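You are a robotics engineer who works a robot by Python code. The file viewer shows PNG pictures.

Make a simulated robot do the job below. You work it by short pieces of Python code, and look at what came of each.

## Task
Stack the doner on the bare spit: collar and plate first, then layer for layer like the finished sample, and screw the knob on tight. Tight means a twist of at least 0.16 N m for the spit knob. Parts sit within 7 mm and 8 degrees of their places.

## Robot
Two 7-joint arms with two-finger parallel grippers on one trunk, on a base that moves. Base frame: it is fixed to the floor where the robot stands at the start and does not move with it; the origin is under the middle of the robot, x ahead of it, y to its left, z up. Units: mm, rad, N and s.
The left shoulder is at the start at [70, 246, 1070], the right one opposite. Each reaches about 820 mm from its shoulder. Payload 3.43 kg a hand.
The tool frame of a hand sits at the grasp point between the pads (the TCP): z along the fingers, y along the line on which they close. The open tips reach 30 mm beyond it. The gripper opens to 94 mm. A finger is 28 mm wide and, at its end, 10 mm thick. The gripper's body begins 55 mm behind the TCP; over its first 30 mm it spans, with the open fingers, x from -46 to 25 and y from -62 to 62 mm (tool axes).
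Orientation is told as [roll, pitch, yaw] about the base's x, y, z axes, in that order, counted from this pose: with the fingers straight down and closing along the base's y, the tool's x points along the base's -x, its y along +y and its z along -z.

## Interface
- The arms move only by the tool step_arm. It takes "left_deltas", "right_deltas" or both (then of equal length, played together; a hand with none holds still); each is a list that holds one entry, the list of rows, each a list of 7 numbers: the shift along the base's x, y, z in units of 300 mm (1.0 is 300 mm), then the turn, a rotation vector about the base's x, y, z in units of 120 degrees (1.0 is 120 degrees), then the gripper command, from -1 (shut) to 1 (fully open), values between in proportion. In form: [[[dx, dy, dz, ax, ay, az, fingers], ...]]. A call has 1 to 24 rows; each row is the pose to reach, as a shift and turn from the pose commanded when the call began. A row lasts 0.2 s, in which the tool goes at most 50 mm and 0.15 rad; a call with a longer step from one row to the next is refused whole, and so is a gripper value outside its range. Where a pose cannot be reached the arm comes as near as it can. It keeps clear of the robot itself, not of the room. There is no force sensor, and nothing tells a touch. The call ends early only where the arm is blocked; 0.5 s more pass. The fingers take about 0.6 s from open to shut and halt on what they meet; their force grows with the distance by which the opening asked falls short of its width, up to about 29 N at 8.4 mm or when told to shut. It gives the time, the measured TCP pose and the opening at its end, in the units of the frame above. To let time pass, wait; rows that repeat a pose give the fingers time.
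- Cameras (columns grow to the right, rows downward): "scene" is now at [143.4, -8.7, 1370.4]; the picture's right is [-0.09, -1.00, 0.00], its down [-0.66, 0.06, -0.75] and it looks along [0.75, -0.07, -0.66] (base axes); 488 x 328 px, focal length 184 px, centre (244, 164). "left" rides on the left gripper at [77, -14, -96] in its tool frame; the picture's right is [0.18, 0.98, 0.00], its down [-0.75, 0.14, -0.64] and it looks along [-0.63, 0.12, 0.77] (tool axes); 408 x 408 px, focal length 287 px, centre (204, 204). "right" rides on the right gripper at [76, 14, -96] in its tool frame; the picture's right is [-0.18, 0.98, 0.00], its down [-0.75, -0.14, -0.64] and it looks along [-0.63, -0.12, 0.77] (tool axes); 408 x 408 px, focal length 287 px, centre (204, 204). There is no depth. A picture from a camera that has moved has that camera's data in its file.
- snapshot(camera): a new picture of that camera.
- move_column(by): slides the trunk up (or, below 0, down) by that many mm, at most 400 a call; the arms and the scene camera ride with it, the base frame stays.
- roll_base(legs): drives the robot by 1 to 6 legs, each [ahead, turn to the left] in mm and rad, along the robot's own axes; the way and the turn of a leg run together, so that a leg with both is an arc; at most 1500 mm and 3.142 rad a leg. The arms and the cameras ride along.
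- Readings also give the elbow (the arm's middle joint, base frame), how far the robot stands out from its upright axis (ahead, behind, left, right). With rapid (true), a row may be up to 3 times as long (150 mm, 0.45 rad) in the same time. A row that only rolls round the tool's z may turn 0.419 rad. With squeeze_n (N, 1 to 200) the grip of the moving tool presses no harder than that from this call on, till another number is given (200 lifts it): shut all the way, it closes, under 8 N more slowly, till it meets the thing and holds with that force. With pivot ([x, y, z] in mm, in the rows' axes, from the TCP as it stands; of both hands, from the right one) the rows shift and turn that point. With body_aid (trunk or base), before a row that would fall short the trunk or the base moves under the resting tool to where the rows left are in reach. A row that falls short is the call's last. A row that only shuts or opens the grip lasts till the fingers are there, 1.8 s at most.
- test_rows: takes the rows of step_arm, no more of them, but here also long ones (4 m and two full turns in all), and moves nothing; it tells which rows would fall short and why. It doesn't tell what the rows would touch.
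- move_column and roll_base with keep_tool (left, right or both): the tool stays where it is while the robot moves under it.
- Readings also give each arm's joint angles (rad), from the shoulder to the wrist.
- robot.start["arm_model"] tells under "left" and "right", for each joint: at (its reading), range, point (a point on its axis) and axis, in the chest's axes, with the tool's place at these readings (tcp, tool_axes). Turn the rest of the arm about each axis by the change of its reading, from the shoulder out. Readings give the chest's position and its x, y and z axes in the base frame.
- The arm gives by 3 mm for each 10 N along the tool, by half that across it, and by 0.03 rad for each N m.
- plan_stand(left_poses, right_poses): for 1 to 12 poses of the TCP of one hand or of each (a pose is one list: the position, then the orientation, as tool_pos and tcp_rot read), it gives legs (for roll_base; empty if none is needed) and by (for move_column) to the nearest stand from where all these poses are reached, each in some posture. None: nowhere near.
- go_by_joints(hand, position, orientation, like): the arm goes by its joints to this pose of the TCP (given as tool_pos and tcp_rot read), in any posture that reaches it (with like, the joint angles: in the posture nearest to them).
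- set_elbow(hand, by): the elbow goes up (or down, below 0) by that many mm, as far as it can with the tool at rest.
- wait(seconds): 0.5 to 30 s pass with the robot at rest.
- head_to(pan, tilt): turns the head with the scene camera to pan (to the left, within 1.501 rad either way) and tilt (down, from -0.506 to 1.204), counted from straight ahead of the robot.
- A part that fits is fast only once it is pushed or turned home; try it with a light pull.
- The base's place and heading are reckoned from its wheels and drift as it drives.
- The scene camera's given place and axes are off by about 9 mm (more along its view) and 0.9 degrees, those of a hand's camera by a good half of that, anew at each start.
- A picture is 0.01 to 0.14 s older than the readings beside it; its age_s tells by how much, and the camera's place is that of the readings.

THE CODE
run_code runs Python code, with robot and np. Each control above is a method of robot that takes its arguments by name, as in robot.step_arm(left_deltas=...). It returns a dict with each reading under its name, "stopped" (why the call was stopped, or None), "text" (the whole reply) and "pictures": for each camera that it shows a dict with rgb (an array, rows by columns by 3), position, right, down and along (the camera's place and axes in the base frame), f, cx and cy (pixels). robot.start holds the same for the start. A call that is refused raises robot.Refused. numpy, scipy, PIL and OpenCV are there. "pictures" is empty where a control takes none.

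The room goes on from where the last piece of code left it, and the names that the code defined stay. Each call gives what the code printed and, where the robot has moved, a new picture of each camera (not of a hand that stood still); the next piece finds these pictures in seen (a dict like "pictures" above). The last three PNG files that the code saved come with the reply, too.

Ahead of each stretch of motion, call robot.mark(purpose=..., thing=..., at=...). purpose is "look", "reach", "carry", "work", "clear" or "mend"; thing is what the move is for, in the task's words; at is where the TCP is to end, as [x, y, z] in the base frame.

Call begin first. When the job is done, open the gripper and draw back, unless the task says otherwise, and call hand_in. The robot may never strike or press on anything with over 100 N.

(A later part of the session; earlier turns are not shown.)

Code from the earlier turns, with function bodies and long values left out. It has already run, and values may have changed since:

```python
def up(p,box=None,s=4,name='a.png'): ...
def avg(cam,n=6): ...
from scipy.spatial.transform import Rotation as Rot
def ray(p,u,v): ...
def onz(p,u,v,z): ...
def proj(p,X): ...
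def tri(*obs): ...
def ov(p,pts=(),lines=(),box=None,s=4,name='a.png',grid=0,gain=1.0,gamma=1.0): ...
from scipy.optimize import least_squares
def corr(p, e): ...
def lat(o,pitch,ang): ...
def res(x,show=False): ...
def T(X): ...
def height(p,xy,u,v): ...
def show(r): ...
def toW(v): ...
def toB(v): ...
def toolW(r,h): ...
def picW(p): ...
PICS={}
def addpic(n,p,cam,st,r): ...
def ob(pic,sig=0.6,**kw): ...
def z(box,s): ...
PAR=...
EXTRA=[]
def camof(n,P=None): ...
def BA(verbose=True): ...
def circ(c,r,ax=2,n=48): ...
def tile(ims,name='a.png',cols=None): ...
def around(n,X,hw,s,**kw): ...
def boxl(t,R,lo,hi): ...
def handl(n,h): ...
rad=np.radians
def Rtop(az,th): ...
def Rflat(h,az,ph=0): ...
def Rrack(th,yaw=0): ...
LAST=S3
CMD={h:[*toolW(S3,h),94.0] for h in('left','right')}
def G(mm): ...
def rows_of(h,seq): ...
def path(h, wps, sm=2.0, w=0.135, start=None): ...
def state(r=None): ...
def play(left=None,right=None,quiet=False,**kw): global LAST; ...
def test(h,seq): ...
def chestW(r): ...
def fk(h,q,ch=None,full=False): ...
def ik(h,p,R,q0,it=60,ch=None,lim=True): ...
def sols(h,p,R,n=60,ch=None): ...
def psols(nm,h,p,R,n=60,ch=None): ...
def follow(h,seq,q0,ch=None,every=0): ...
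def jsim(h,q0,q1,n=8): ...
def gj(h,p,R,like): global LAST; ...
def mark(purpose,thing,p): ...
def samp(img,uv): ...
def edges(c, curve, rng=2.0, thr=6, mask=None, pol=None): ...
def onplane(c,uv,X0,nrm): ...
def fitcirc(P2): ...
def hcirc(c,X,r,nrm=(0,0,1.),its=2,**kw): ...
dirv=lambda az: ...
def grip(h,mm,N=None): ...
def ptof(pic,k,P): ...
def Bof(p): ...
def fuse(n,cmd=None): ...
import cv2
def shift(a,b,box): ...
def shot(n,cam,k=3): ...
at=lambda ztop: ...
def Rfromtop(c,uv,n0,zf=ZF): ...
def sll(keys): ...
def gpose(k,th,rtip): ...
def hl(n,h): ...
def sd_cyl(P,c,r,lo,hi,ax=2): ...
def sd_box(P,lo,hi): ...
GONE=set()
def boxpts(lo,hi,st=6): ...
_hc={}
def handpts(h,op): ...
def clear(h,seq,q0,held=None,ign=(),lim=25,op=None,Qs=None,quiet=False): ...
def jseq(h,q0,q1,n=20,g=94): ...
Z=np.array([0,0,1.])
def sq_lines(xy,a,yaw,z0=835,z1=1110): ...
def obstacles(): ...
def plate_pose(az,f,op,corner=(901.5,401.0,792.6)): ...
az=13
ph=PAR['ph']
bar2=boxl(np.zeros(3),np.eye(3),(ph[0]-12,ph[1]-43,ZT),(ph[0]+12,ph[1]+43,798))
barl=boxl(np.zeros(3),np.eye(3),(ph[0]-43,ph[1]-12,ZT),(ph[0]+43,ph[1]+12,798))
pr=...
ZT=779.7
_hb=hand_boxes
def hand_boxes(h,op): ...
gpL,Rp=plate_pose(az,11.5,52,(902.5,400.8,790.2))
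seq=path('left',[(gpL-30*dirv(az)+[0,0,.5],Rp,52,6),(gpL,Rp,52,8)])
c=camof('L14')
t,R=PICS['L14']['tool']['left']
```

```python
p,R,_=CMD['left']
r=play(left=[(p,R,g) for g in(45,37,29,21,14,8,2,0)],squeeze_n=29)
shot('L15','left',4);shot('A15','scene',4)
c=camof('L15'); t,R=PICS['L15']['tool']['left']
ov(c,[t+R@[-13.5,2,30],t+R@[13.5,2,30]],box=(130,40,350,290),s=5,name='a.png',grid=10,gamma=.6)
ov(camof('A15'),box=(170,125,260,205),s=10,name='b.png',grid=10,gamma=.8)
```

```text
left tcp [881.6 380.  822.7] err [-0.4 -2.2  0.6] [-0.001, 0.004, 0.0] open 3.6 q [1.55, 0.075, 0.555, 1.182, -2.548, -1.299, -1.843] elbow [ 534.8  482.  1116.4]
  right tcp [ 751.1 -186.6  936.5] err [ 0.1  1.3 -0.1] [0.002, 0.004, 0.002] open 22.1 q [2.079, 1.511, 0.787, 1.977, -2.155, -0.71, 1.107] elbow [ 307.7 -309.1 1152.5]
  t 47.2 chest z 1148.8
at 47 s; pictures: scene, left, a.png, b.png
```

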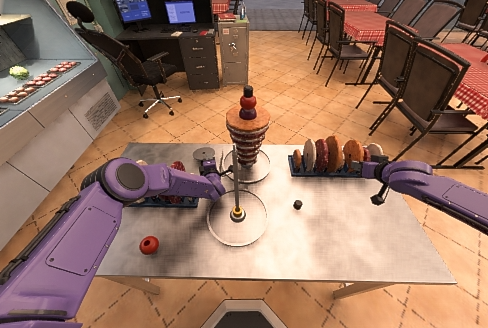

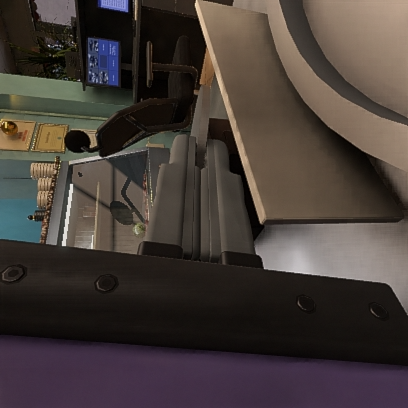

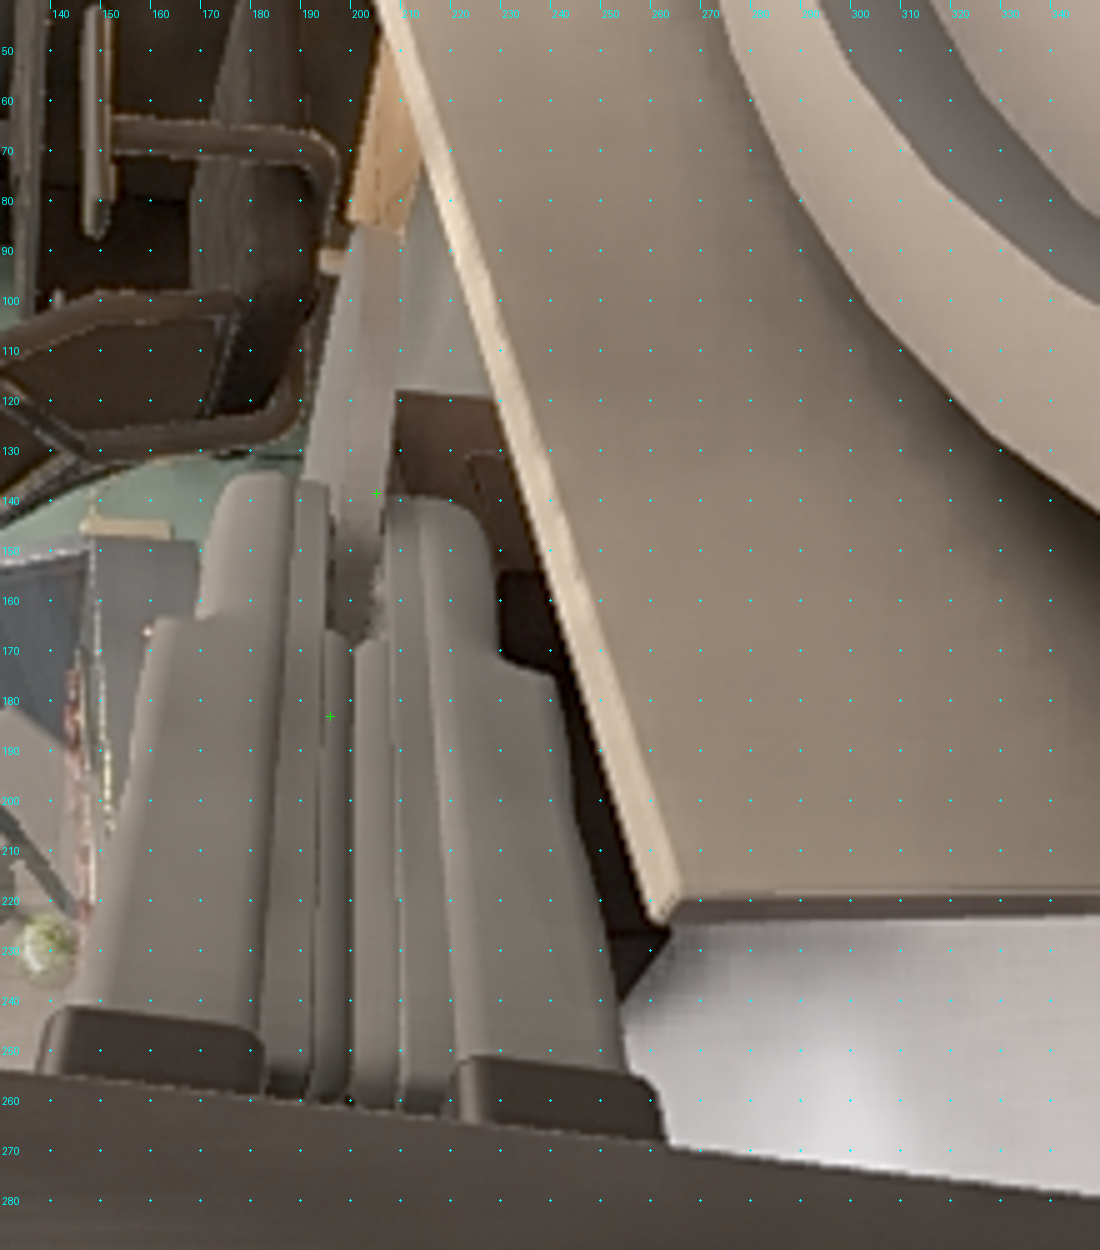

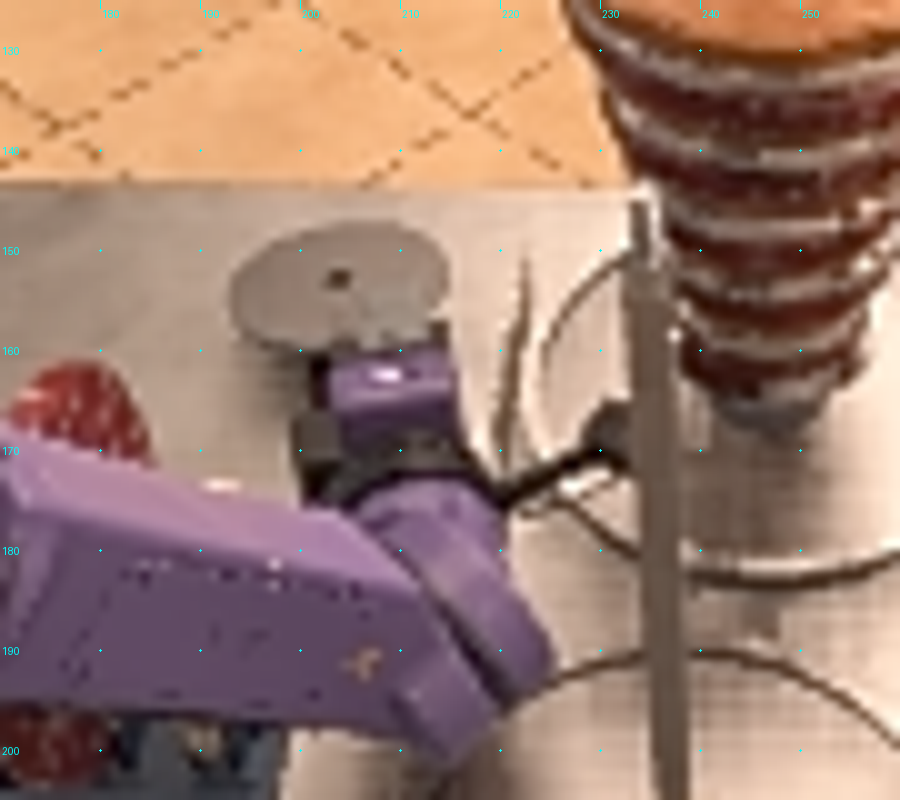

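```python
c=camof('A15'); t,R=PICS['L15']['tool']['left']
X=onplane(c,[(204.0,152.8)],t+R@[0,-2,0],R[:,1])[0]; hp=R.T@(X-t); hp[1]=0; print('plate in hand',hp)
def disc(cn,r,th):
    return np.vstack([circ(cn+[0,s*th/2,0],rr,1,36) for s in(-1,1) for rr in(r,r*.66,r*.33)])
GONE|={'plate'}
tip=PAR['tip'].copy(); print(tip)
Rf=Rflat('left',-77); over=lambda zc,hp_,R_:np.r_[tip[:2],zc]-R_@hp_
p0=CMD['left'][0].copy()
wp=[(p0+[0,0,25],None,None,15),(p0+[-15,35,170],Rflat('left',5,22)),((790,425,1120),Rflat('left',-25,25)),((690,375,1178),Rflat('left',-62,10)),(over(tip[2]+26,hp,Rf),Rf,None,30)]
seq=path('left',wp); CH=chestW(LAST)
Q=clear('left',seq,LAST['left_joint angles'],held=disc(hp,52,4),lim=30,op=4); print(Q[::3].round(2))
Q2=clear('left',path('left',[(over(845,hp,Rf),)],start=seq[-1]),Q[-1],lim=30,op=4); print(Q2[::2].round(2))
test('left',[s[:2] for s in seq[2::3]]+[seq[-1][:2],(over(845,hp,Rf),Rf)])
```

```text
plate in hand [-22.2   0.   54.9]
[ 633.1  248.6 1142.5]
left 21 rows; IK fails [12, 13, 14, 15, 16, 17, 18, 19, 20] | near: bar-held 6@0, bar-tip 8@0, table-body 8@0, card-body 9@0, bar-finger 10@0, L1-lug 12@2, rackL-lug 14@0, rackL-body 16@0, L1-forearm 17@0, card-finger 20@0, L1-body 21@3, tray-wrist 22@0, spit-tip 22@20, spit-held 22@17, L1-flange 23@2, table-held 23@0, rackL-flange 26@0, table-tip 28@0, card-held 28@0, L1-wrist 28@2, table-finger 28@0, sample-body 30@0, table-flange 30@0
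   q end [1.84, 1.3, 1.35, 2.29, -2.86, 0.46, -3.0] q6 range -1.31 0.47 q5 -2.86 -2.51 q7 -3.0 -1.84 q4max 2.29 max dq 0.23
[[ 1.6  0.1  0.6  1.2 -2.5 -1.3 -1.8]
 [ 1.8  0.2  0.6  1.5 -2.5 -1.2 -1.9]
 [ 2.3  0.4  0.5  1.8 -2.6 -0.8 -2.2]
 [ 2.6  0.7  0.4  2.  -2.9 -0.3 -2.5]
 [ 2.7  1.   0.4  2.1 -2.9  0.1 -3. ]
 [ 2.6  1.2  0.6  2.1 -2.9  0.4 -3. ]
 [ 2.1  1.3  1.1  2.2 -2.9  0.5 -3. ]]
left 10 rows; IK fails [0, 1, 2, 3, 4, 5, 6, 7, 8, 9] | near: L3-wrist -17@5, tray-body 1@9, L2-wrist 3@5, stack-tip 9@9, L3-forearm 12@5, L4-wrist 15@5, table-body 15@9, spit-tip 18@9, L5-forearm 20@5, L2-forearm 25@5, L5-wrist 26@5, hub-tip 27@9, table-flange 27@9
   q end [-1.15, 0.14, -0.05, 0.03, -2.14, 1.99, 3.0] q6 range 0.46 2.48 q5 -2.86 -2.14 q7 -3.0 3.0 q4max 2.29 max dq 4.11
[[ 1.8  1.3  1.4  2.3 -2.9  0.5 -3. ]
 [ 1.2  1.3  1.7  2.2 -2.9  0.5 -3. ]
 [ 0.8  1.2  2.   2.  -2.9  0.8 -3. ]
 [-1.1 -0.4  0.4  0.  -2.6  2.5  1.1]
 [-1.1 -0.2 -0.   0.  -2.3  2.2  3. ]]
left left hand would fall short: row 5, 6, 7, 8, 9 (row 5: joint 5, 7 at its end (1 is at the shoulder); short by 45.0 mm and 0.262 rad; another posture of the arm reaches the last pose; with body_aid the robot looks for a place from which the rows are in reach)
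at 47 s; pictures: scene
```

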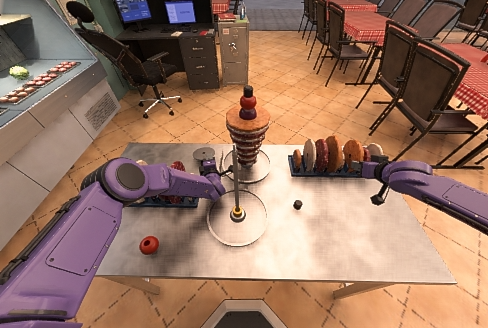

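```python
for f1,f2,f3 in[(35,48,25),(40,55,30),(30,42,22)]:
    wp=[(p0+[0,0,25],None,None,15),(p0+[-12,45,150],Rflat('left',5,f1)),((790,440,1080),Rflat('left',-28,f2)),((695,395,1170),Rflat('left',-65,f3)),(over(tip[2]+26,hp,Rf),Rf,None,30)]
    seq=path('left',wp)
    Q=clear('left',seq,LAST['left_joint angles'],held=disc(hp,52,4),lim=16,op=4); print(Q[::3].round(2))
    Q2=clear('left',path('left',[(over(845,hp,Rf),)],start=seq[-1]),Q[-1],lim=30,op=4); print(Q2[::2].round(2))
```

```text
left 22 rows; IK fails [13, 14, 15, 16, 17, 18, 19, 20, 21] | near: bar-held 6@0, bar-tip 8@0, table-body 8@0, card-body 9@0, spit-held 10@18, bar-finger 10@0, L1-lug 11@2, rackL-lug 14@0
   q end [1.84, 1.3, 1.35, 2.29, -2.86, 0.46, -3.0] q6 range -1.31 0.69 q5 -2.86 -2.1 q7 -3.0 -1.84 q4max 2.29 max dq 0.34
[[ 1.6  0.1  0.6  1.2 -2.5 -1.3 -1.8]
 [ 1.9  0.2  0.6  1.5 -2.5 -1.1 -2. ]
 [ 2.3  0.3  0.4  1.7 -2.2 -0.5 -2.7]
 [ 2.7  0.1  0.   1.8 -2.2  0.3 -3. ]
 [ 2.8  0.5  0.2  1.9 -2.8  0.5 -3. ]
 [ 2.9  0.8  0.3  2.  -2.9  0.7 -3. ]
 [ 2.6  1.2  0.6  2.2 -2.9  0.6 -3. ]
 [ 1.8  1.3  1.4  2.3 -2.9  0.5 -3. ]]
left 10 rows; IK fails [0, 1, 2, 3, 4, 5, 6, 7, 8, 9] | near: L3-wrist -17@5, tray-body 1@9, L2-wrist 3@5, stack-tip 9@9, L3-forearm 12@5, L4-wrist 15@5, table-body 15@9, spit-tip 18@9, L5-forearm 20@5, L2-forearm 25@5, L5-wrist 26@5, hub-tip 27@9, table-flange 27@9
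   q end [-1.15, 0.14, -0.05, 0.03, -2.14, 1.99, 3.0] q6 range 0.46 2.48 q5 -2.86 -2.14 q7 -3.0 3.0 q4max 2.29 max dq 4.11
[[ 1.8  1.3  1.4  2.3 -2.9  0.5 -3. ]
 [ 1.2  1.3  1.7  2.2 -2.9  0.5 -3. ]
 [ 0.8  1.2  2.   2.  -2.9  0.8 -3. ]
 [-1.1 -0.4  0.4  0.  -2.6  2.5  1.1]
 [-1.1 -0.2 -0.   0.  -2.3  2.2  3. ]]
left 23 rows; IK fails [14, 15, 16, 17, 18, 19, 20, 21, 22] | near: bar-held 6@0, spit-held 8@19, bar-tip 8@0, table-body 8@0, card-body 9@0, bar-finger 10@0, L1-lug 12@2, rackL-lug 14@0
   q end [1.84, 1.3, 1.35, 2.29, -2.86, 0.46, -3.0] q6 range -1.31 0.74 q5 -2.86 -1.78 q7 -3.0 -1.84 q4max 2.29 max dq 0.43
[[ 1.6  0.1  0.6  1.2 -2.5 -1.3 -1.8]
 [ 1.8  0.2  0.6  1.5 -2.5 -1.1 -2. ]
 [ 2.3  0.3  0.4  1.6 -2.  -0.5 -2.8]
 [ 2.6 -0.2 -0.1  1.7 -2.1  0.5 -3. ]
 [ 2.8  0.2  0.   1.8 -2.6  0.6 -3. ]
 [ 2.9  0.6  0.2  1.9 -2.9  0.7 -3. ]
 [ 2.8  1.   0.4  2.1 -2.9  0.7 -3. ]
 [ 2.   1.3  1.2  2.3 -2.9  0.5 -3. ]]
left 10 rows; IK fails [0, 1, 2, 3, 4, 5, 6, 7, 8, 9] | near: L3-wrist -17@5, tray-body 1@9, L2-wrist 3@5, stack-tip 9@9, L3-forearm 12@5, L4-wrist 15@5, table-body 15@9, spit-tip 18@9, L5-forearm 20@5, L2-forearm 25@5, L5-wrist 26@5, hub-tip 27@9, table-flange 27@9
   q end [-1.15, 0.14, -0.05, 0.03, -2.14, 1.99, 3.0] q6 range 0.46 2.48 q5 -2.86 -2.14 q7 -3.0 3.0 q4max 2.29 max dq 4.11
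[[ 1.8  1.3  1.4  2.3 -2.9  0.5 -3. ]
 [ 1.2  1.3  1.7  2.2 -2.9  0.5 -3. ]
 [ 0.8  1.2  2.   2.  -2.9  0.8 -3. ]
 [-1.1 -0.4  0.4  0.  -2.6  2.5  1.1]
 [-1.1 -0.2 -0.   0.  -2.3  2.2  3. ]]
left 22 rows; IK fails [13, 14, 15, 16, 17, 18, 19, 20, 21] | near: bar-held 6@0, bar-tip 8@0, table-body 8@0, card-body 9@0, bar-finger 10@0, L1-lug 11@2, spit-held 12@18, rackL-lug 14@0, L1-body 16@3
   q end [1.84, 1.3, 1.35, 2.29, -2.86, 0.46, -3.0] q6 range -1.31 0.67 q5 -2.86 -2.4 q7 -3.0 -1.84 q4max 2.29 max dq 0.3
[[ 1.6  0.1  0.6  1.2 -2.5 -1.3 -1.8]
 [ 1.9  0.2  0.6  1.5 -2.5 -1.1 -2. ]
 [ 2.3  0.4  0.4  1.8 -2.4 -0.6 -2.5]
 [ 2.7  0.4  0.2  1.9 -2.5  0.1 -2.8]
 [ 2.8  0.6  0.2  1.9 -2.8  0.4 -3. ]
 [ 2.8  0.9  0.3  2.  -2.9  0.7 -3. ]
 [ 2.5  1.2  0.7  2.2 -2.9  0.6 -3. ]
 [ 1.8  1.3  1.4  2.3 -2.9  0.5 -3. ]]
left 10 rows; IK fails [0, 1, 2, 3, 4, 5, 6, 7, 8, 9] | near: L3-wrist -17@5, tray-body 1@9, L2-wrist 3@5, stack-tip 9@9, L3-forearm 12@5, L4-wrist 15@5, table-body 15@9, spit-tip 18@9, L5-forearm 20@5, L2-forearm 25@5, L5-wrist 26@5, hub-tip 27@9, table-flange 27@9
   q end [-1.15, 0.14, -0.05, 0.03, -2.14, 1.99, 3.0] q6 range 0.46 2.48 q5 -2.86 -2.14 q7 -3.0 3.0 q4max 2.29 max dq 4.11
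[[ 1.8  1.3  1.4  2.3 -2.9  0.5 -3. ]
 [ 1.2  1.3  1.7  2.2 -2.9  0.5 -3. ]
 [ 0.8  1.2  2.   2.  -2.9  0.8 -3. ]
 [-1.1 -0.4  0.4  0.  -2.6  2.5  1.1]
 [-1.1 -0.2 -0.   0.  -2.3  2.2  3. ]]
at 47 s; pictures: none, as the robot has not moved
```

```python
lift=path('left',[(p0+[0,0,25],None,None,15),(p0+[-25,60,210],Rflat('left',3,25))])
Ql=clear('left',lift,LAST['left_joint angles'],held=disc(hp,52,4),lim=16,op=4)
pe=over(tip[2]+40,hp,Rf)+[0,90,0]
for q0 in([2.85,0.81,0.22,2.31,1.52,-0.85,-0.72],[2.5,1.1,0.6,2.3,1.0,-0.6,-0.4],[1.82,1.34,1.38,2.31,0.17,-0.36,0.09],[1.2,1.3,2.0,2.31,-0.4,-0.45,0.5]):
    qe,ok=ik('left',pe,Rf,q0); print('--',ok,qe.round(2).tolist(),fk('left',qe,None,True)[2][3])
    sq,Qs=jseq('left',Ql[-1],qe,30,4); clear('left',sq,qe,Qs=Qs,held=disc(hp,52,4),lim=70)
    Q2=clear('left',path('left',[(over(tip[2]+26,hp,Rf),),(over(845,hp,Rf),)],start=(pe,Rf,4)),qe,lim=30,op=4); print(Q2[::3].round(2))
```

```text
left 9 rows; IK fails [] | near: bar-held 6@0, bar-tip 7@0, table-body 8@0, card-body 9@0, bar-finger 10@0, L1-lug 13@2, rackL-lug 14@0
   q end [2.34, 0.4, 0.44, 1.78, -2.44, -0.75, -2.31] q6 range -1.31 -0.75 q5 -2.55 -2.44 q7 -2.31 -1.84 q4max 1.78 max dq 0.14
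-- False [2.97, 0.52, -0.17, 2.25, 1.63, -1.45, -0.39] [ 317.8  618.6 1388.4]
left 30 rows; IK fails [] | near: L4-held 7@10, L5-held 8@7, spit-held 24@28, L5-tip 26@10, rackL-held 31@10, L3-tip 31@10, L3-held 34@11, L5-finger 37@10, L3-finger 43@9, L2-body 45@6, tomato-held 47@15, L6-held 51@7, L2-finger 53@12, L2-tip 55@13, L4-tip 56@9, L2-held 58@12, table-held 66@13
   q end [2.97, 0.52, -0.17, 2.25, 1.63, -1.45, -0.39] q6 range -1.45 -0.75 q5 -2.44 1.63 q7 -2.31 -0.39 q4max 2.25 max dq 0.14
left 12 rows; IK fails [0, 1] | near: tomato-wrist -0@11, tray-body 1@11, stack-tip 9@11, table-body 15@11, table-wrist 17@11, tomato-forearm 17@11, spit-tip 18@11, hub-tip 27@11, table-flange 27@11
   q end [1.77, 0.22, 0.13, 1.81, 2.11, -1.69, -1.11] q6 range -1.69 -1.5 q5 1.82 2.11 q7 -1.11 -0.39 q4max 2.31 max dq 0.15
[[ 3.   0.4 -0.2  2.3  1.8 -1.6 -0.4]
 [ 2.8  0.3  0.1  2.3  2.  -1.5 -0.7]
 [ 2.4  0.2  0.1  2.2  2.1 -1.6 -1. ]
 [ 1.9  0.2  0.1  1.9  2.1 -1.7 -1.1]]
-- False [2.97, 0.65, -0.15, 2.25, 1.48, -1.32, -0.39] [ 313.6  649.1 1367.6]
left 30 rows; IK fails [] | near: L4-held -4@10, L5-held 13@6, L3-held 21@11, spit-held 25@28, L3-tip 25@10, rackL-held 26@11, L5-tip 30@10, L5-finger 38@10, L3-finger 42@10, L2-held 43@13, L2-tip 44@14, L2-body 46@6, L2-finger 47@13, L4-tip 55@10, L6-held 57@7, tomato-held 61@16, table-held 63@13
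   q end [2.97, 0.65, -0.15, 2.25, 1.48, -1.32, -0.39] q6 range -1.32 -0.75 q5 -2.44 1.48 q7 -2.31 -0.39 q4max 2.25 max dq 0.14
left 12 rows; IK fails [0, 1] | near: tomato-wrist -0@11, tray-body 1@11, stack-tip 9@11, table-body 15@11, tomato-forearm 16@11, table-wrist 17@11, spit-tip 18@11, hub-tip 27@11, table-flange 27@11
   q end [1.76, 0.29, 0.18, 1.81, 2.01, -1.6, -1.14] q6 range -1.6 -1.4 q5 1.72 2.01 q7 -1.14 -0.41 q4max 2.31 max dq 0.15
[[ 3.   0.4 -0.2  2.3  1.7 -1.5 -0.4]
 [ 2.8  0.3  0.1  2.3  1.9 -1.4 -0.7]
 [ 2.4  0.3  0.1  2.2  2.  -1.5 -1. ]
 [ 1.9  0.3  0.2  1.9  2.  -1.6 -1.1]]
-- True [1.96, 1.55, 1.29, 2.25, 0.18, -0.78, 0.33] [ 277.9  757.8 1154.4]
left 30 rows; IK fails [] | near: L1-held -3@8, L2-held -1@6, spit-held 12@25, L2-finger 23@8, L2-tip 25@8, rackL-held 35@9, L1-tip 36@10, L2-body 38@9, L3-held 41@5, L2-lug 49@7, L1-finger 52@10, spit-tip 68@22
   q end [1.96, 1.55, 1.29, 2.25, 0.18, -0.78, 0.33] q6 range -0.78 -0.75 q5 -2.44 0.18 q7 -2.31 0.33 q4max 2.25 max dq 0.09
left 12 rows; IK fails [] | near: tomato-forearm -4@11, tomato-wrist -0@11, tray-body 1@11, stack-tip 9@11, table-body 15@11, table-wrist 17@11, spit-tip 18@11, hub-tip 27@11, table-flange 27@11
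   q end [0.98, 0.99, 1.35, 1.81, 0.64, -0.77, -0.91] q6 range -0.77 -0.43 q5 0.18 0.64 q7 -0.91 0.3 q4max 2.31 max dq 0.18
[[ 2.   1.5  1.3  2.3  0.2 -0.7  0.3]
 [ 1.8  1.3  1.3  2.3  0.3 -0.4 -0.1]
 [ 1.4  1.2  1.3  2.2  0.5 -0.5 -0.6]
 [ 1.1  1.1  1.4  1.9  0.6 -0.7 -0.9]]
-- True [1.03, 1.55, 2.23, 2.25, 0.14, -0.78, 0.36] [ 278.6  757.8 1148.5]
left 30 rows; IK fails [] | near: spit-held -3@23, L1-held 16@5, spit-tip 22@18, card-held 27@7, L2-held 27@4, spit-finger 38@17, tray-held 40@9, rackL-held 42@6, L2-body 44@6, stack-held 49@11, table-held 50@8, L2-lug 50@5, sample-held 53@8, L2-cam 54@14, spit-lug 55@13, spit-body 61@11, L1-finger 62@7, L1-tip 63@6, hub-held 64@10, L2-stalk 64@14, L1-body 64@8, L2-finger 67@5, bar-held 67@5, L2-tip 70@4
   q end [1.03, 1.55, 2.23, 2.25, 0.14, -0.78, 0.36] q6 range -0.78 -0.75 q5 -2.44 0.14 q7 -2.31 0.36 q4max 2.25 max dq 0.09
left 12 rows; IK fails [] | near: tomato-forearm -10@11, tomato-wrist -0@11, tray-body 1@11, stack-tip 9@11, table-body 15@11, table-wrist 17@11, spit-tip 18@11, hub-tip 27@11, table-flange 27@11, table-forearm 29@11
   q end [0.34, 0.93, 2.13, 1.81, -0.1, -0.74, -0.38] q6 range -0.74 -0.45 q5 -0.25 0.1 q7 -0.38 0.47 q4max 2.31 max dq 0.17
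[[ 1.   1.5  2.2  2.3  0.1 -0.7  0.4]
 [ 1.   1.3  2.1  2.3 -0.2 -0.5  0.4]
 [ 0.6  1.2  2.1  2.2 -0.1 -0.5 -0.1]
 [ 0.4  1.   2.1  1.9 -0.1 -0.7 -0.3]]
at 47 s; pictures: none, as the robot has not moved
```

```python
for pl_,azl,fl_ in[((830,450,1190),0,18),((820,460,1200),-8,14),((820,450,1230),0,12)]:
  lift=path('left',[(p0+[0,0,25],None,None,15),(p0+[-20,50,180],Rflat('left',7,18)),(pl_,Rflat('left',azl,fl_))])
  Ql=clear('left',lift,LAST['left_joint angles'],held=disc(hp,52,4),lim=5,op=4)
  for dz,dy in[(75,40)]:
    pe=over(tip[2]+dz,hp,Rf)+[0,dy,0]
    qe,ok=ik('left',pe,Rf,[2.1,1.35,1.1,2.28,0.3,-0.5,0.1]); print('--',ok,qe.round(2).tolist(),fk('left',qe,None,True)[2][3])
    sq,Qs=jseq('left',Ql[-1],qe,30,4); clear('left',sq,qe,Qs=Qs,held=disc(hp,52,4),lim=70); print(np.array([s[0] for s in sq[::3]]).round().tolist())
```

```text
left 12 rows; IK fails [] | near: 
   q end [2.75, 0.45, 0.38, 1.9, -2.28, -0.58, -2.55] q6 range -1.31 -0.58 q5 -2.55 -2.28 q7 -2.55 -1.84 q4max 1.9 max dq 0.14
-- True [2.25, 1.39, 1.09, 2.27, 0.23, -0.59, 0.3] [ 311.6  750.  1186.6]
left 30 rows; IK fails [] | near: spit-held -5@24, spit-tip 32@22, spit-finger 52@22
   q end [2.25, 1.39, 1.09, 2.27, 0.23, -0.59, 0.3] q6 range -0.59 -0.58 q5 -2.28 0.23 q7 -2.55 0.3 q4max 2.27 max dq 0.1
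[[830.0, 450.0, 1190.0], [811.0, 440.0, 1149.0], [787.0, 423.0, 1116.0], [759.0, 401.0, 1093.0], [729.0, 378.0, 1083.0], [698.0, 355.0, 1086.0], [670.0, 337.0, 1100.0], [645.0, 325.0, 1125.0], [624.0, 322.0, 1157.0], [608.0, 328.0, 1193.0]]
left 12 rows; IK fails [] | near: 
   q end [2.79, 0.59, 0.34, 1.95, -2.63, -0.47, -2.45] q6 range -1.31 -0.47 q5 -2.63 -2.53 q7 -2.45 -1.84 q4max 1.95 max dq 0.15
-- True [2.25, 1.39, 1.09, 2.27, 0.23, -0.59, 0.3] [ 311.6  750.  1186.6]
left 30 rows; IK fails [] | near: spit-held -6@25, spit-tip 41@23, spit-finger 61@22, sample-held 69@13
   q end [2.25, 1.39, 1.09, 2.27, 0.23, -0.59, 0.3] q6 range -0.59 -0.47 q5 -2.63 0.23 q7 -2.45 0.3 q4max 2.27 max dq 0.1
[[820.0, 460.0, 1200.0], [807.0, 450.0, 1166.0], [789.0, 436.0, 1136.0], [765.0, 416.0, 1112.0], [737.0, 394.0, 1098.0], [708.0, 372.0, 1096.0], [679.0, 352.0, 1106.0], [652.0, 337.0, 1126.0], [628.0, 329.0, 1156.0], [609.0, 331.0, 1192.0]]
left 13 rows; IK fails [] | near: 
   q end [2.81, 0.5, 0.4, 1.94, -2.34, -0.65, -2.51] q6 range -1.31 -0.65 q5 -2.55 -2.34 q7 -2.51 -1.84 q4max 1.94 max dq 0.14
-- True [2.25, 1.39, 1.09, 2.27, 0.23, -0.59, 0.3] [ 311.6  750.  1186.6]
left 30 rows; IK fails [] | near: spit-held -5@24, spit-tip 32@22, spit-finger 54@21
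   q end [2.25, 1.39, 1.09, 2.27, 0.23, -0.59, 0.3] q6 range -0.65 -0.59 q5 -2.34 0.23 q7 -2.51 0.3 q4max 2.27 max dq 0.1
[[820.0, 450.0, 1230.0], [805.0, 442.0, 1184.0], [783.0, 426.0, 1145.0], [756.0, 405.0, 1116.0], [726.0, 381.0, 1101.0], [695.0, 358.0, 1099.0], [666.0, 339.0, 1110.0], [641.0, 327.0, 1131.0], [621.0, 323.0, 1161.0], [606.0, 328.0, 1194.0]]
at 47 s; pictures: none, as the robot has not moved
```

```python
st=[(p0+[0,0,25],None,None,15),(p0+[-20,50,180],Rflat('left',7,18)),((840,445,1080),Rflat('left',3,20))]
Ql=clear('left',path('left',st),LAST['left_joint angles'],held=disc(hp,52,4),lim=5,op=4)
pe=over(tip[2]+42,hp,Rf)+[0,45,0]
qe,ok=ik('left',pe,Rf,[2.2,1.35,1.05,2.28,0.35,-0.55,0.1]); print(ok,qe.round(2).tolist(),fk('left',qe,None,True)[2][3])
sq,Qs=jseq('left',Ql[-1],qe,15,4); ss=np.linspace(0,1,15)
pa=np.array([840,445,1080.])
pos=lambda s:pa*(1-s)+pe*s+np.array([10,35,35])*np.sin(np.pi*s)
wp=st+[(pos(s),x_[1]) for s,x_ in zip(ss[1:],sq[1:])]+[(over(tip[2]+26,hp,Rf),Rf,None,22)]
seqP=path('left',wp,w=0.145)
Q=clear('left',seqP,LAST['left_joint angles'],held=disc(hp,52,4),lim=40,op=4); print(Q[::3].round(2))
Q2=clear('left',path('left',[(over(850,hp,Rf),)],start=seqP[-1]),Q[-1],lim=30,op=4); print(Q2[::2].round(2))
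test('left',[s[:2] for s in seqP[1::2]][:22]+[seqP[-1][:2],(over(850,hp,Rf),Rf)])
```

```text
left 10 rows; IK fails [] | near: 
   q end [2.46, 0.46, 0.44, 1.89, -2.46, -0.82, -2.29] q6 range -1.31 -0.82 q5 -2.55 -2.46 q7 -2.29 -1.84 q4max 1.89 max dq 0.14
True [2.23, 1.42, 1.0, 2.29, 0.27, -0.61, 0.17] [ 306.9  752.  1178.6]
left 50 rows; IK fails [] | near: bar-held 6@0, bar-tip 8@0, table-body 8@0, card-body 9@0, bar-finger 10@0, L1-lug 10@2, rackL-lug 14@0, rackL-body 16@0, L1-body 17@3, L1-forearm 18@0, card-finger 20@0, L1-flange 21@2, spit-held 22@42, tray-wrist 22@0, spit-tip 22@49, table-held 23@0, rackL-flange 26@0, L1-wrist 27@2, L2-lug 28@4, card-held 28@0, table-tip 28@0, table-finger 28@0, sample-body 30@0, table-flange 30@0, card-tip 33@0, tray-flange 34@0, L2-forearm 36@0, table-wrist 36@0, L2-body 36@4, sample-cam 38@2, rackL-wrist 38@0, L2-flange 39@4
   q end [2.58, 1.12, 0.56, 2.31, 0.97, -0.58, -0.48] q6 range -1.31 -0.58 q5 -2.55 0.97 q7 -2.27 -0.24 q4max 2.31 max dq 0.15
[[ 1.6  0.1  0.6  1.2 -2.5 -1.3 -1.8]
 [ 1.8  0.2  0.6  1.5 -2.5 -1.3 -1.9]
 [ 2.3  0.4  0.5  1.8 -2.5 -1.  -2.2]
 [ 2.5  0.5  0.5  1.9 -2.2 -0.8 -2.2]
 [ 2.6  0.5  0.5  1.9 -1.9 -0.7 -2.2]
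 [ 2.6  0.5  0.5  1.9 -1.4 -0.7 -2.2]
 [ 2.7  0.6  0.6  1.8 -1.1 -0.8 -2.1]
 [ 2.7  0.7  0.6  1.8 -0.8 -0.9 -1.9]
 [ 2.7  0.7  0.6  1.8 -0.5 -1.  -1.7]
 [ 2.7  0.7  0.6  1.7 -0.3 -1.1 -1.5]
 [ 2.8  0.8  0.5  1.8 -0.1 -1.1 -1.2]
 [ 2.8  0.8  0.5  1.8  0.1 -1.1 -1. ]
 [ 2.8  0.9  0.4  1.9  0.3 -1.  -0.8]
 [ 2.9  1.   0.4  2.   0.4 -0.9 -0.5]
 [ 2.9  1.1  0.3  2.1  0.6 -0.9 -0.4]
 [ 2.9  1.2  0.3  2.2  0.8 -0.8 -0.2]
 [ 2.6  1.1  0.5  2.3  0.9 -0.6 -0.5]]
left 10 rows; IK fails [] | near: tomato-wrist 3@9, tray-body 6@9, tomato-forearm 8@9, stack-tip 10@9, spit-tip 18@9, table-body 20@9, table-wrist 22@9
   q end [1.47, 0.83, 0.74, 1.83, 1.23, -0.99, -1.17] q6 range -0.99 -0.58 q5 0.98 1.23 q7 -1.17 -0.52 q4max 2.31 max dq 0.15
[[ 2.5  1.1  0.6  2.3  1.  -0.6 -0.5]
 [ 2.3  1.1  0.6  2.3  1.  -0.6 -0.8]
 [ 2.   1.1  0.7  2.2  1.1 -0.7 -1. ]
 [ 1.7  0.9  0.7  2.   1.2 -0.8 -1.1]
 [ 1.5  0.8  0.7  1.9  1.2 -1.  -1.2]]
left left hand would fall short: row 16, 17, 18, 19, 20, 21, 22, 23, 24 (row 16: joint 5, 7 at its end (1 is at the shoulder); short by 5.0 mm and 2.164 rad; another posture of the arm reaches the last pose; with body_aid the robot looks for a place from which the rows are in reach)
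at 47 s; pictures: scene
```

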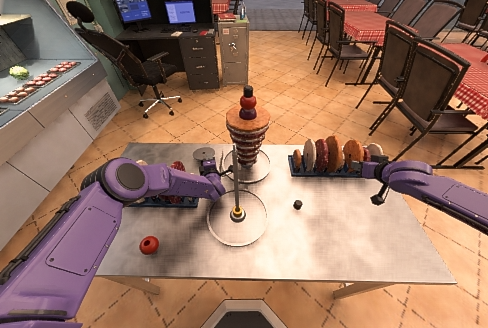

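```python
def rows_of(h,seq):
    p0_,Rr,_=CMD[h]; out=[]; prev=np.zeros(3)
    for p,R,g in seq:
        rv=Rot.from_matrix(R@Rr.T).as_rotvec(); a=np.linalg.norm(rv)
        if a>1e-6:
            cands=[rv*(1+2*np.pi*k/a) for k in(-1,0,1)]; rv=min(cands,key=lambda v:np.linalg.norm(v-prev))
        prev=rv
        out.append([*map(float,toB(p-p0_)/300),*map(float,toB(rv)/rad(120)),G(g)])
    return out
sub=[s[:2] for s in seqP[1::2]][:22]+[seqP[-1][:2],(over(850,hp,Rf),Rf)]
print(np.array(rows_of('left',[(p,R,0) for p,R in sub]))[:,3:6].round(2).tolist())
test('left',sub)
```

```text
[[0.0, 0.0, -0.0], [0.0, 0.02, -0.02], [0.01, 0.05, -0.05], [0.0, 0.07, -0.07], [-0.08, 0.13, -0.04], [-0.19, 0.2, 0.02], [-0.3, 0.27, 0.08], [-0.4, 0.33, 0.15], [-0.5, 0.39, 0.23], [-0.59, 0.45, 0.31], [-0.68, 0.51, 0.4], [-0.77, 0.56, 0.5], [-0.84, 0.61, 0.61], [-0.91, 0.66, 0.73], [-0.96, 0.7, 0.86], [-0.99, 0.73, 1.01], [-0.99, 0.74, 1.18], [-0.97, 0.75, 1.36], [-0.89, 0.73, 1.56], [-0.76, 0.68, 1.76], [-0.55, 0.59, 1.96], [-0.27, 0.46, 2.12], [0.25, 0.19, 2.22], [0.25, 0.19, 2.22]]
left every row is in reach
at 47 s; pictures: scene
```

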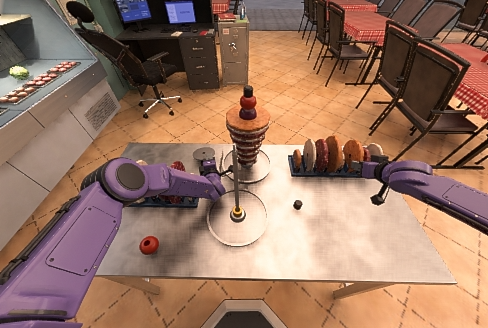

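```python
seqP=path('left',wp,w=0.149,sm=1.5); print(len(seqP))
mark('carry','plate',seqP[-1][0])
r=play(left=seqP)
shot('L16','left',4);shot('A16','scene',6)
c=camof('A16'); t,R=PICS['L16']['tool']['left']; X=t+R@hp
tile([around('A16',X,32,11,pts=[X+[0,0,2]],lines=[circ(X+[0,0,2],52)],gamma=.8,grid=5),ov(camof('L16'),[tip,X],[circ(X+[0,0,2],52)],box=(150,60,350,260),s=3.5,name=None,gamma=.7,grid=10)])
```

```text
49
  left tcp [ 598.   297.3 1167.7] err [-1.1  0.2 -0.8] [0.0, 0.002, 0.0] open 3.6 q [2.416, 1.203, 0.742, 2.311, 0.757, -0.508, -0.346] elbow [ 338.5  733.8 1228.8]
  right tcp [ 750.5 -186.4  936.9] err [-0.5  1.5  0.3] [0.002, 0.003, 0.002] open 22.1 q [2.077, 1.513, 0.785, 1.979, -2.159, -0.709, 1.108] elbow [ 304.6 -313.6 1152.7]
  t 59.7 chest z 1151.3
at 60 s; pictures: scene, left, a.png
```

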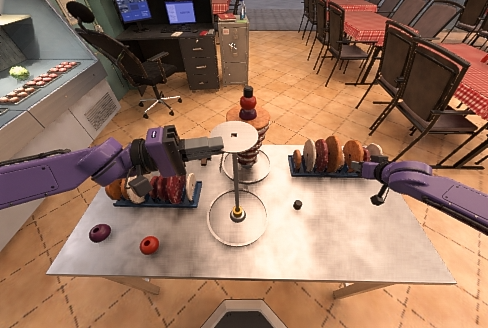

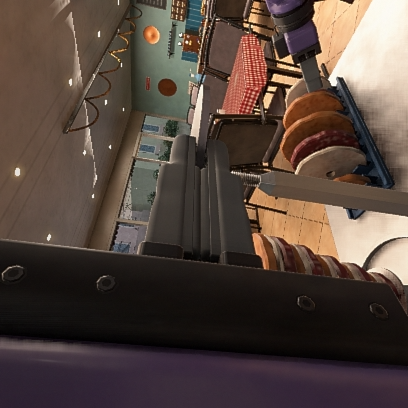

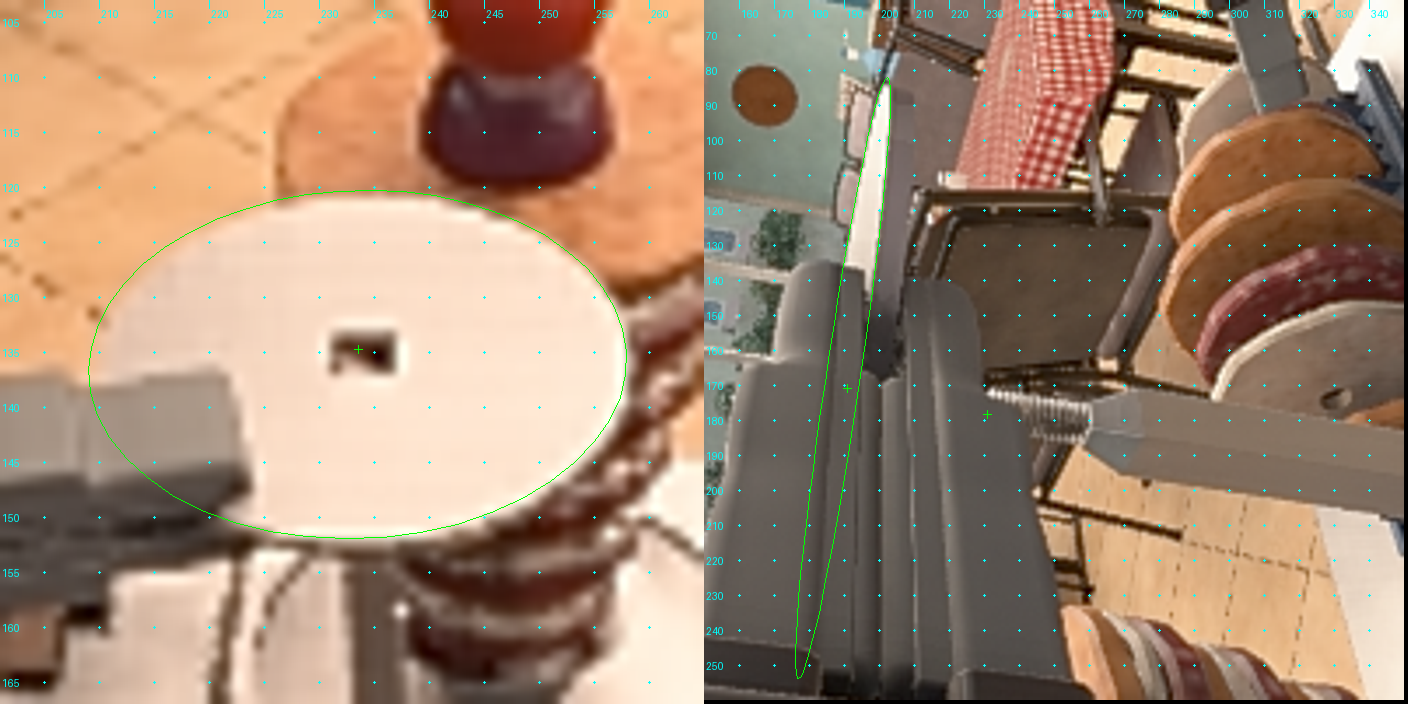

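```python
REF='A7'
PATCH=[((236,85,262,120),1100),((207,218,232,248),790),((244,222,268,248),790),((36,262,80,282),780),((420,268,464,290),780),((186,40,250,88),400),((300,10,400,70),400),((186,145,216,170),795),((86,220,162,257),800)]
def regscene(n,verbose=False):
    d=PICS[n]; ref=camof(REF); a=np.float32(PICS[REF]['p']['rgb'].mean(2)); b=np.float32(d['p']['rgb'].mean(2)); ob_=[]
    for box,zz in PATCH:
        M=np.eye(2,3,dtype=np.float32)
        try: cc,M=cv2.findTransformECC(a[box[1]:box[3],box[0]:box[2]].copy(),b[box[1]:box[3],box[0]:box[2]].copy(),M,cv2.MOTION_TRANSLATION,(3,50,1e-6),None,3)
        except cv2.error: continue
        if cc>0.975:
            uv=np.array([box[0]+box[2],box[1]+box[3]])/2; ob_.append((onz(ref,*uv,zz),uv+M[:,2]))
            if verbose: print('  ',box,round(cc,3),M[:,2].round(2).tolist())
    e0=np.stack([ref['right'],ref['down'],ref['along']])@(d['p']['position']-PICS[REF]['p']['position'])
    f=lambda e:np.r_[np.concatenate([(proj(corr(ref,e),X)-uv)/.08 for X,uv in ob_]),(e[:3]-e0)/1.0,e[3:]/0.0008]
    e=least_squares(f,np.r_[e0,0,0,0],loss='soft_l1',x_scale=[1,1,1,1e-3,1e-3,1e-3]).x
    c=corr(ref,e); c['rgb']=d['p']['rgb']
    if verbose: print('  reg',len(ob_),c['position']-ref['position'],e[3:].round(4).tolist())
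    return c
def spit_line(c,z0=1040,z1=1112,xy=None):
    # offset of the spit's axis across the line of sight, from its two silhouette edges
    xy=tip[:2] if xy is None else xy; w=np.r_[xy-c['position'][:2],0]; w/=np.linalg.norm(w); side=np.cross(Z,w)
    cs=[np.r_[xy,0]+6*np.sqrt(2)*dirv(44.5+90*i) for i in range(4)]; ang=[((x_-c['position'])@side)/((x_-c['position'])@w) for x_ in cs]; off=[]
    for x_ in(cs[int(np.argmin(ang))],cs[int(np.argmax(ang))]):
        ln=x_+np.outer(np.linspace(z0,z1,30),Z); e=edges(c,ln,rng=3.5,thr=5)
        off.append(np.median((onplane(c,np.array([u for i,u in e]),x_,w)-x_)@side))
    return np.mean(off),off[1]-off[0],side
cs_=regscene('A16',True); t,R=PICS['L16']['tool']['left']
X=onplane(cs_,[(233.9,135.0)],np.array([0,0,t[2]+2]),Z)[0]; print('hole by scene',X-tip, R.T@(X-t))
Xr,rr,e_,n_=hcirc(cs_,X,51.5,rng=1.5,mask=lambda u,v:(u>226 and v>131) or (v<124 and 226<u<246) or (u<214 and v<134) or v<128); print('rim',Xr-tip,rr,e_,n_)
c=camof('L16'); print('spit by hand',spit_line(c)); print(t,CMD['left'][0])
ov(c,[tip],sq_lines(tip[:2],12,-.5,1030,1115)+[circ(tip,3.7),circ(tip-[0,0,17],3.7)],box=(220,155,340,215),s=11,name='a.png',grid=5,gamma=.8)
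```

```text
(186, 40, 250, 88) 0.985 [0.029999999329447746, 0.23000000417232513]
   (86, 220, 162, 257) 0.991 [0.1899999976158142, 0.17000000178813934]
  reg 2 [-0.2 -0.2  1.6] [0.0004, -0.0001, -0.0001]
hole by scene [-1.8 -0.8 28.2] [-21.3  -2.   55.4]
rim [-2.7 -1.2 28.2] 51.746582678733 0.21314868201644543 45
spit by hand (np.float64(-0.9246802116838209), np.float64(-0.10696209341917706), array([ 0.7,  0.7, -0. ]))
[ 598.1  296.9 1168.7] [ 599.1  297.1 1168.5]
at 60 s; pictures: a.png
```

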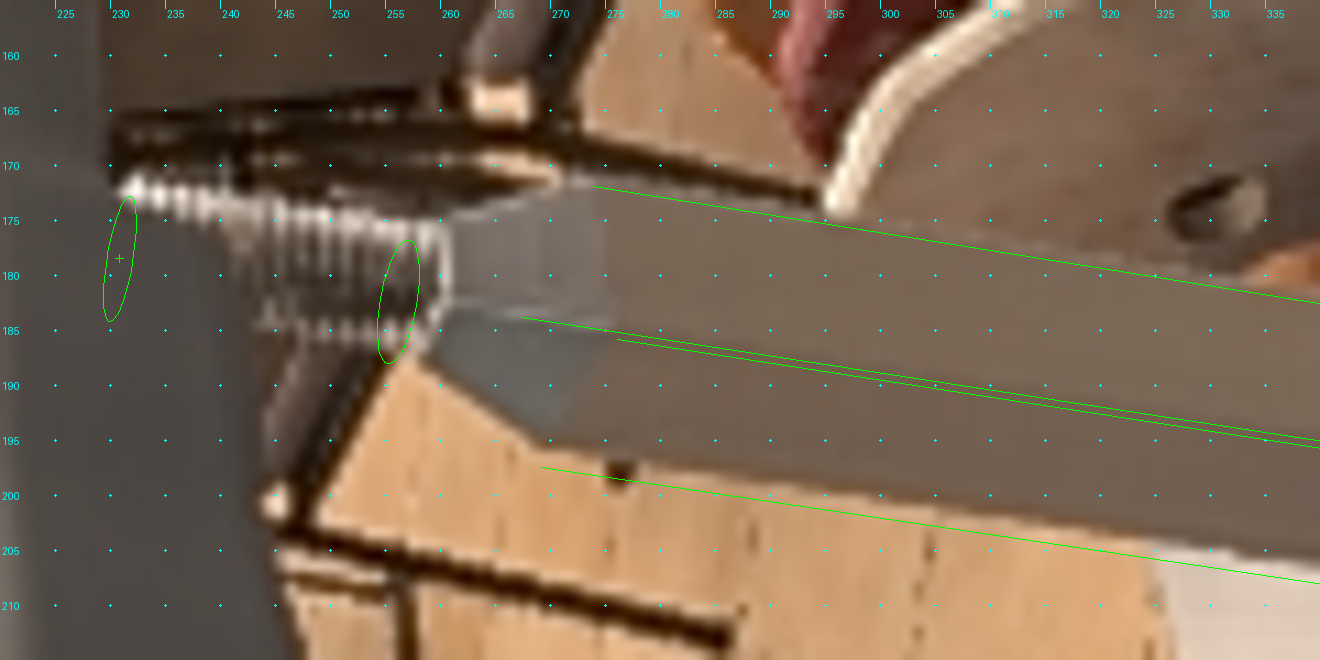

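```python
print('spit by scene',spit_line(cs_,1000,1075))
axis=tip[:2]+[0.0,0.9]
over=lambda zc,hp_,R_:np.r_[axis,zc]-R_@hp_
mark('carry','plate',over(tip[2]-12,hp,Rf))
r=play(left=path('left',[(over(tip[2]+12,hp,Rf),None,None,10),(over(tip[2]-12,hp,Rf),None,None,7)]))
shot('L17','left',4);shot('A17','scene',6)
cs_=regscene('A17',True); t,R=PICS['L17']['tool']['left']; X=t+R@hp; c=camof('L17'); print(t,X-tip)
print('spit by hand',spit_line(c,1040,1100))
Xr,rr,e_,n_=hcirc(cs_,X+[0,0,2],51.7,rng=1.5,mask=lambda u,v:(u>228) or v<146); print('rim',Xr-tip,rr,e_,n_)
tile([around(cs_,X,12,29,pts=[tip],lines=[np.array([np.r_[Xr[:2],Xr[2]]+6.5*np.sqrt(2)*dirv(45+90*i) for i in range(5)])],gamma=1.2,grid=5),ov(c,[tip,X],[circ(X+[0,0,2],51.7),circ(X-[0,0,2],51.7),circ(tip,4)],box=(150,70,270,190),s=5.8,name=None,gamma=.7,grid=10)])
```

```text
spit by scene (np.float64(-0.4466902594972251), np.float64(-0.1961532583833428), array([-0.1,  1. ,  0. ]))
  left tcp [ 600.8  299.3 1131.1] err [1.7 1.4 0.6] [0.0, 0.002, 0.0] open 3.6 q [2.272, 1.206, 0.763, 2.304, 0.791, -0.524, -0.49] elbow [ 347.4  735.5 1214.9]
  right tcp [ 750.4 -186.6  936.8] err [-0.6  1.3  0.2] [0.0, 0.006, -0.001] open 22.1 q [2.077, 1.513, 0.785, 1.979, -2.159, -0.709, 1.108] elbow [ 304.6 -313.6 1152.7]
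  t 61.6 chest z 1151.3
   (186, 40, 250, 88) 0.986 [0.03999999910593033, 0.20000000298023224]
   (86, 220, 162, 257) 0.991 [0.20999999344348907, 0.17000000178813934]
  reg 2 [-0.1 -0.2  1.6] [0.0003, -0.0001, -0.0001]
[ 600.   298.6 1130.8] [  0.8   1.5 -11.7]
spit by hand (np.float64(-0.17651747065788564), np.float64(0.021641410232606573), array([ 0.7,  0.7, -0. ]))
rim [-0.7 -0.7 -9.7] 51.74992943195701 0.3633091568893505 47
at 62 s; pictures: scene, left, a.png
```

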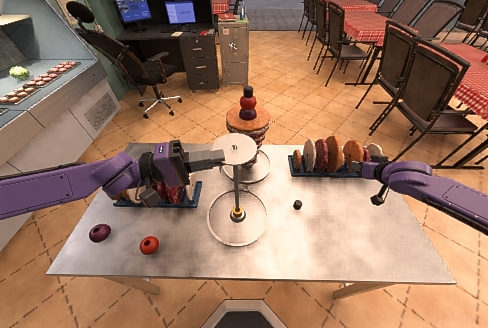

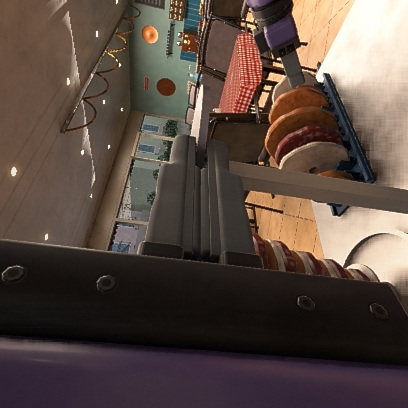

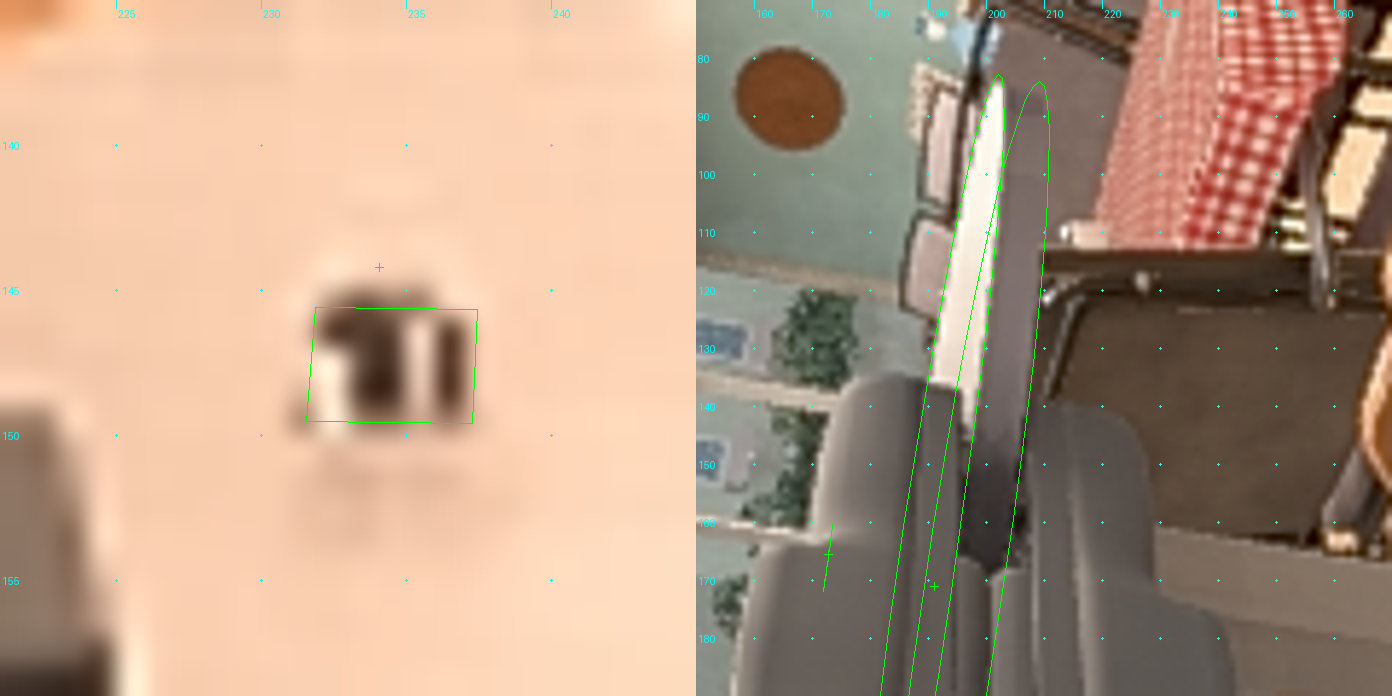

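```python
def spit_model(xy,ztip,zb,zs,z0=1060):
    Ls=sq_lines(xy,12,-.5,z0,zs)+[np.array([np.r_[xy,zs]+6*np.sqrt(2)*dirv(44.5+90*i) for i in range(5)])]
    return Ls+[circ(np.r_[xy,ztip],4),circ(np.r_[xy,zb],4)]
im=[ov(camof('R9'),lines=spit_model(tip[:2]+[.3,0],1142.5,1122.5,1112.5,1105),box=(170,130,230,190),s=12,name=None,gamma=.7,grid=5),ov(camof('R9'),box=(170,130,230,190),s=12,name=None,gamma=.7,grid=5),
    ov(camof('L16'),lines=spit_model(tip[:2]+[-.6,-.6],1142.5,1122.5,1112.5),box=(225,155,285,215),s=12,name=None,gamma=.7,grid=5),ov(camof('L16'),box=(225,155,285,215),s=12,name=None,gamma=.6,grid=5)]
tile(im,cols=2)
```

```text
at 62 s; pictures: a.png
```

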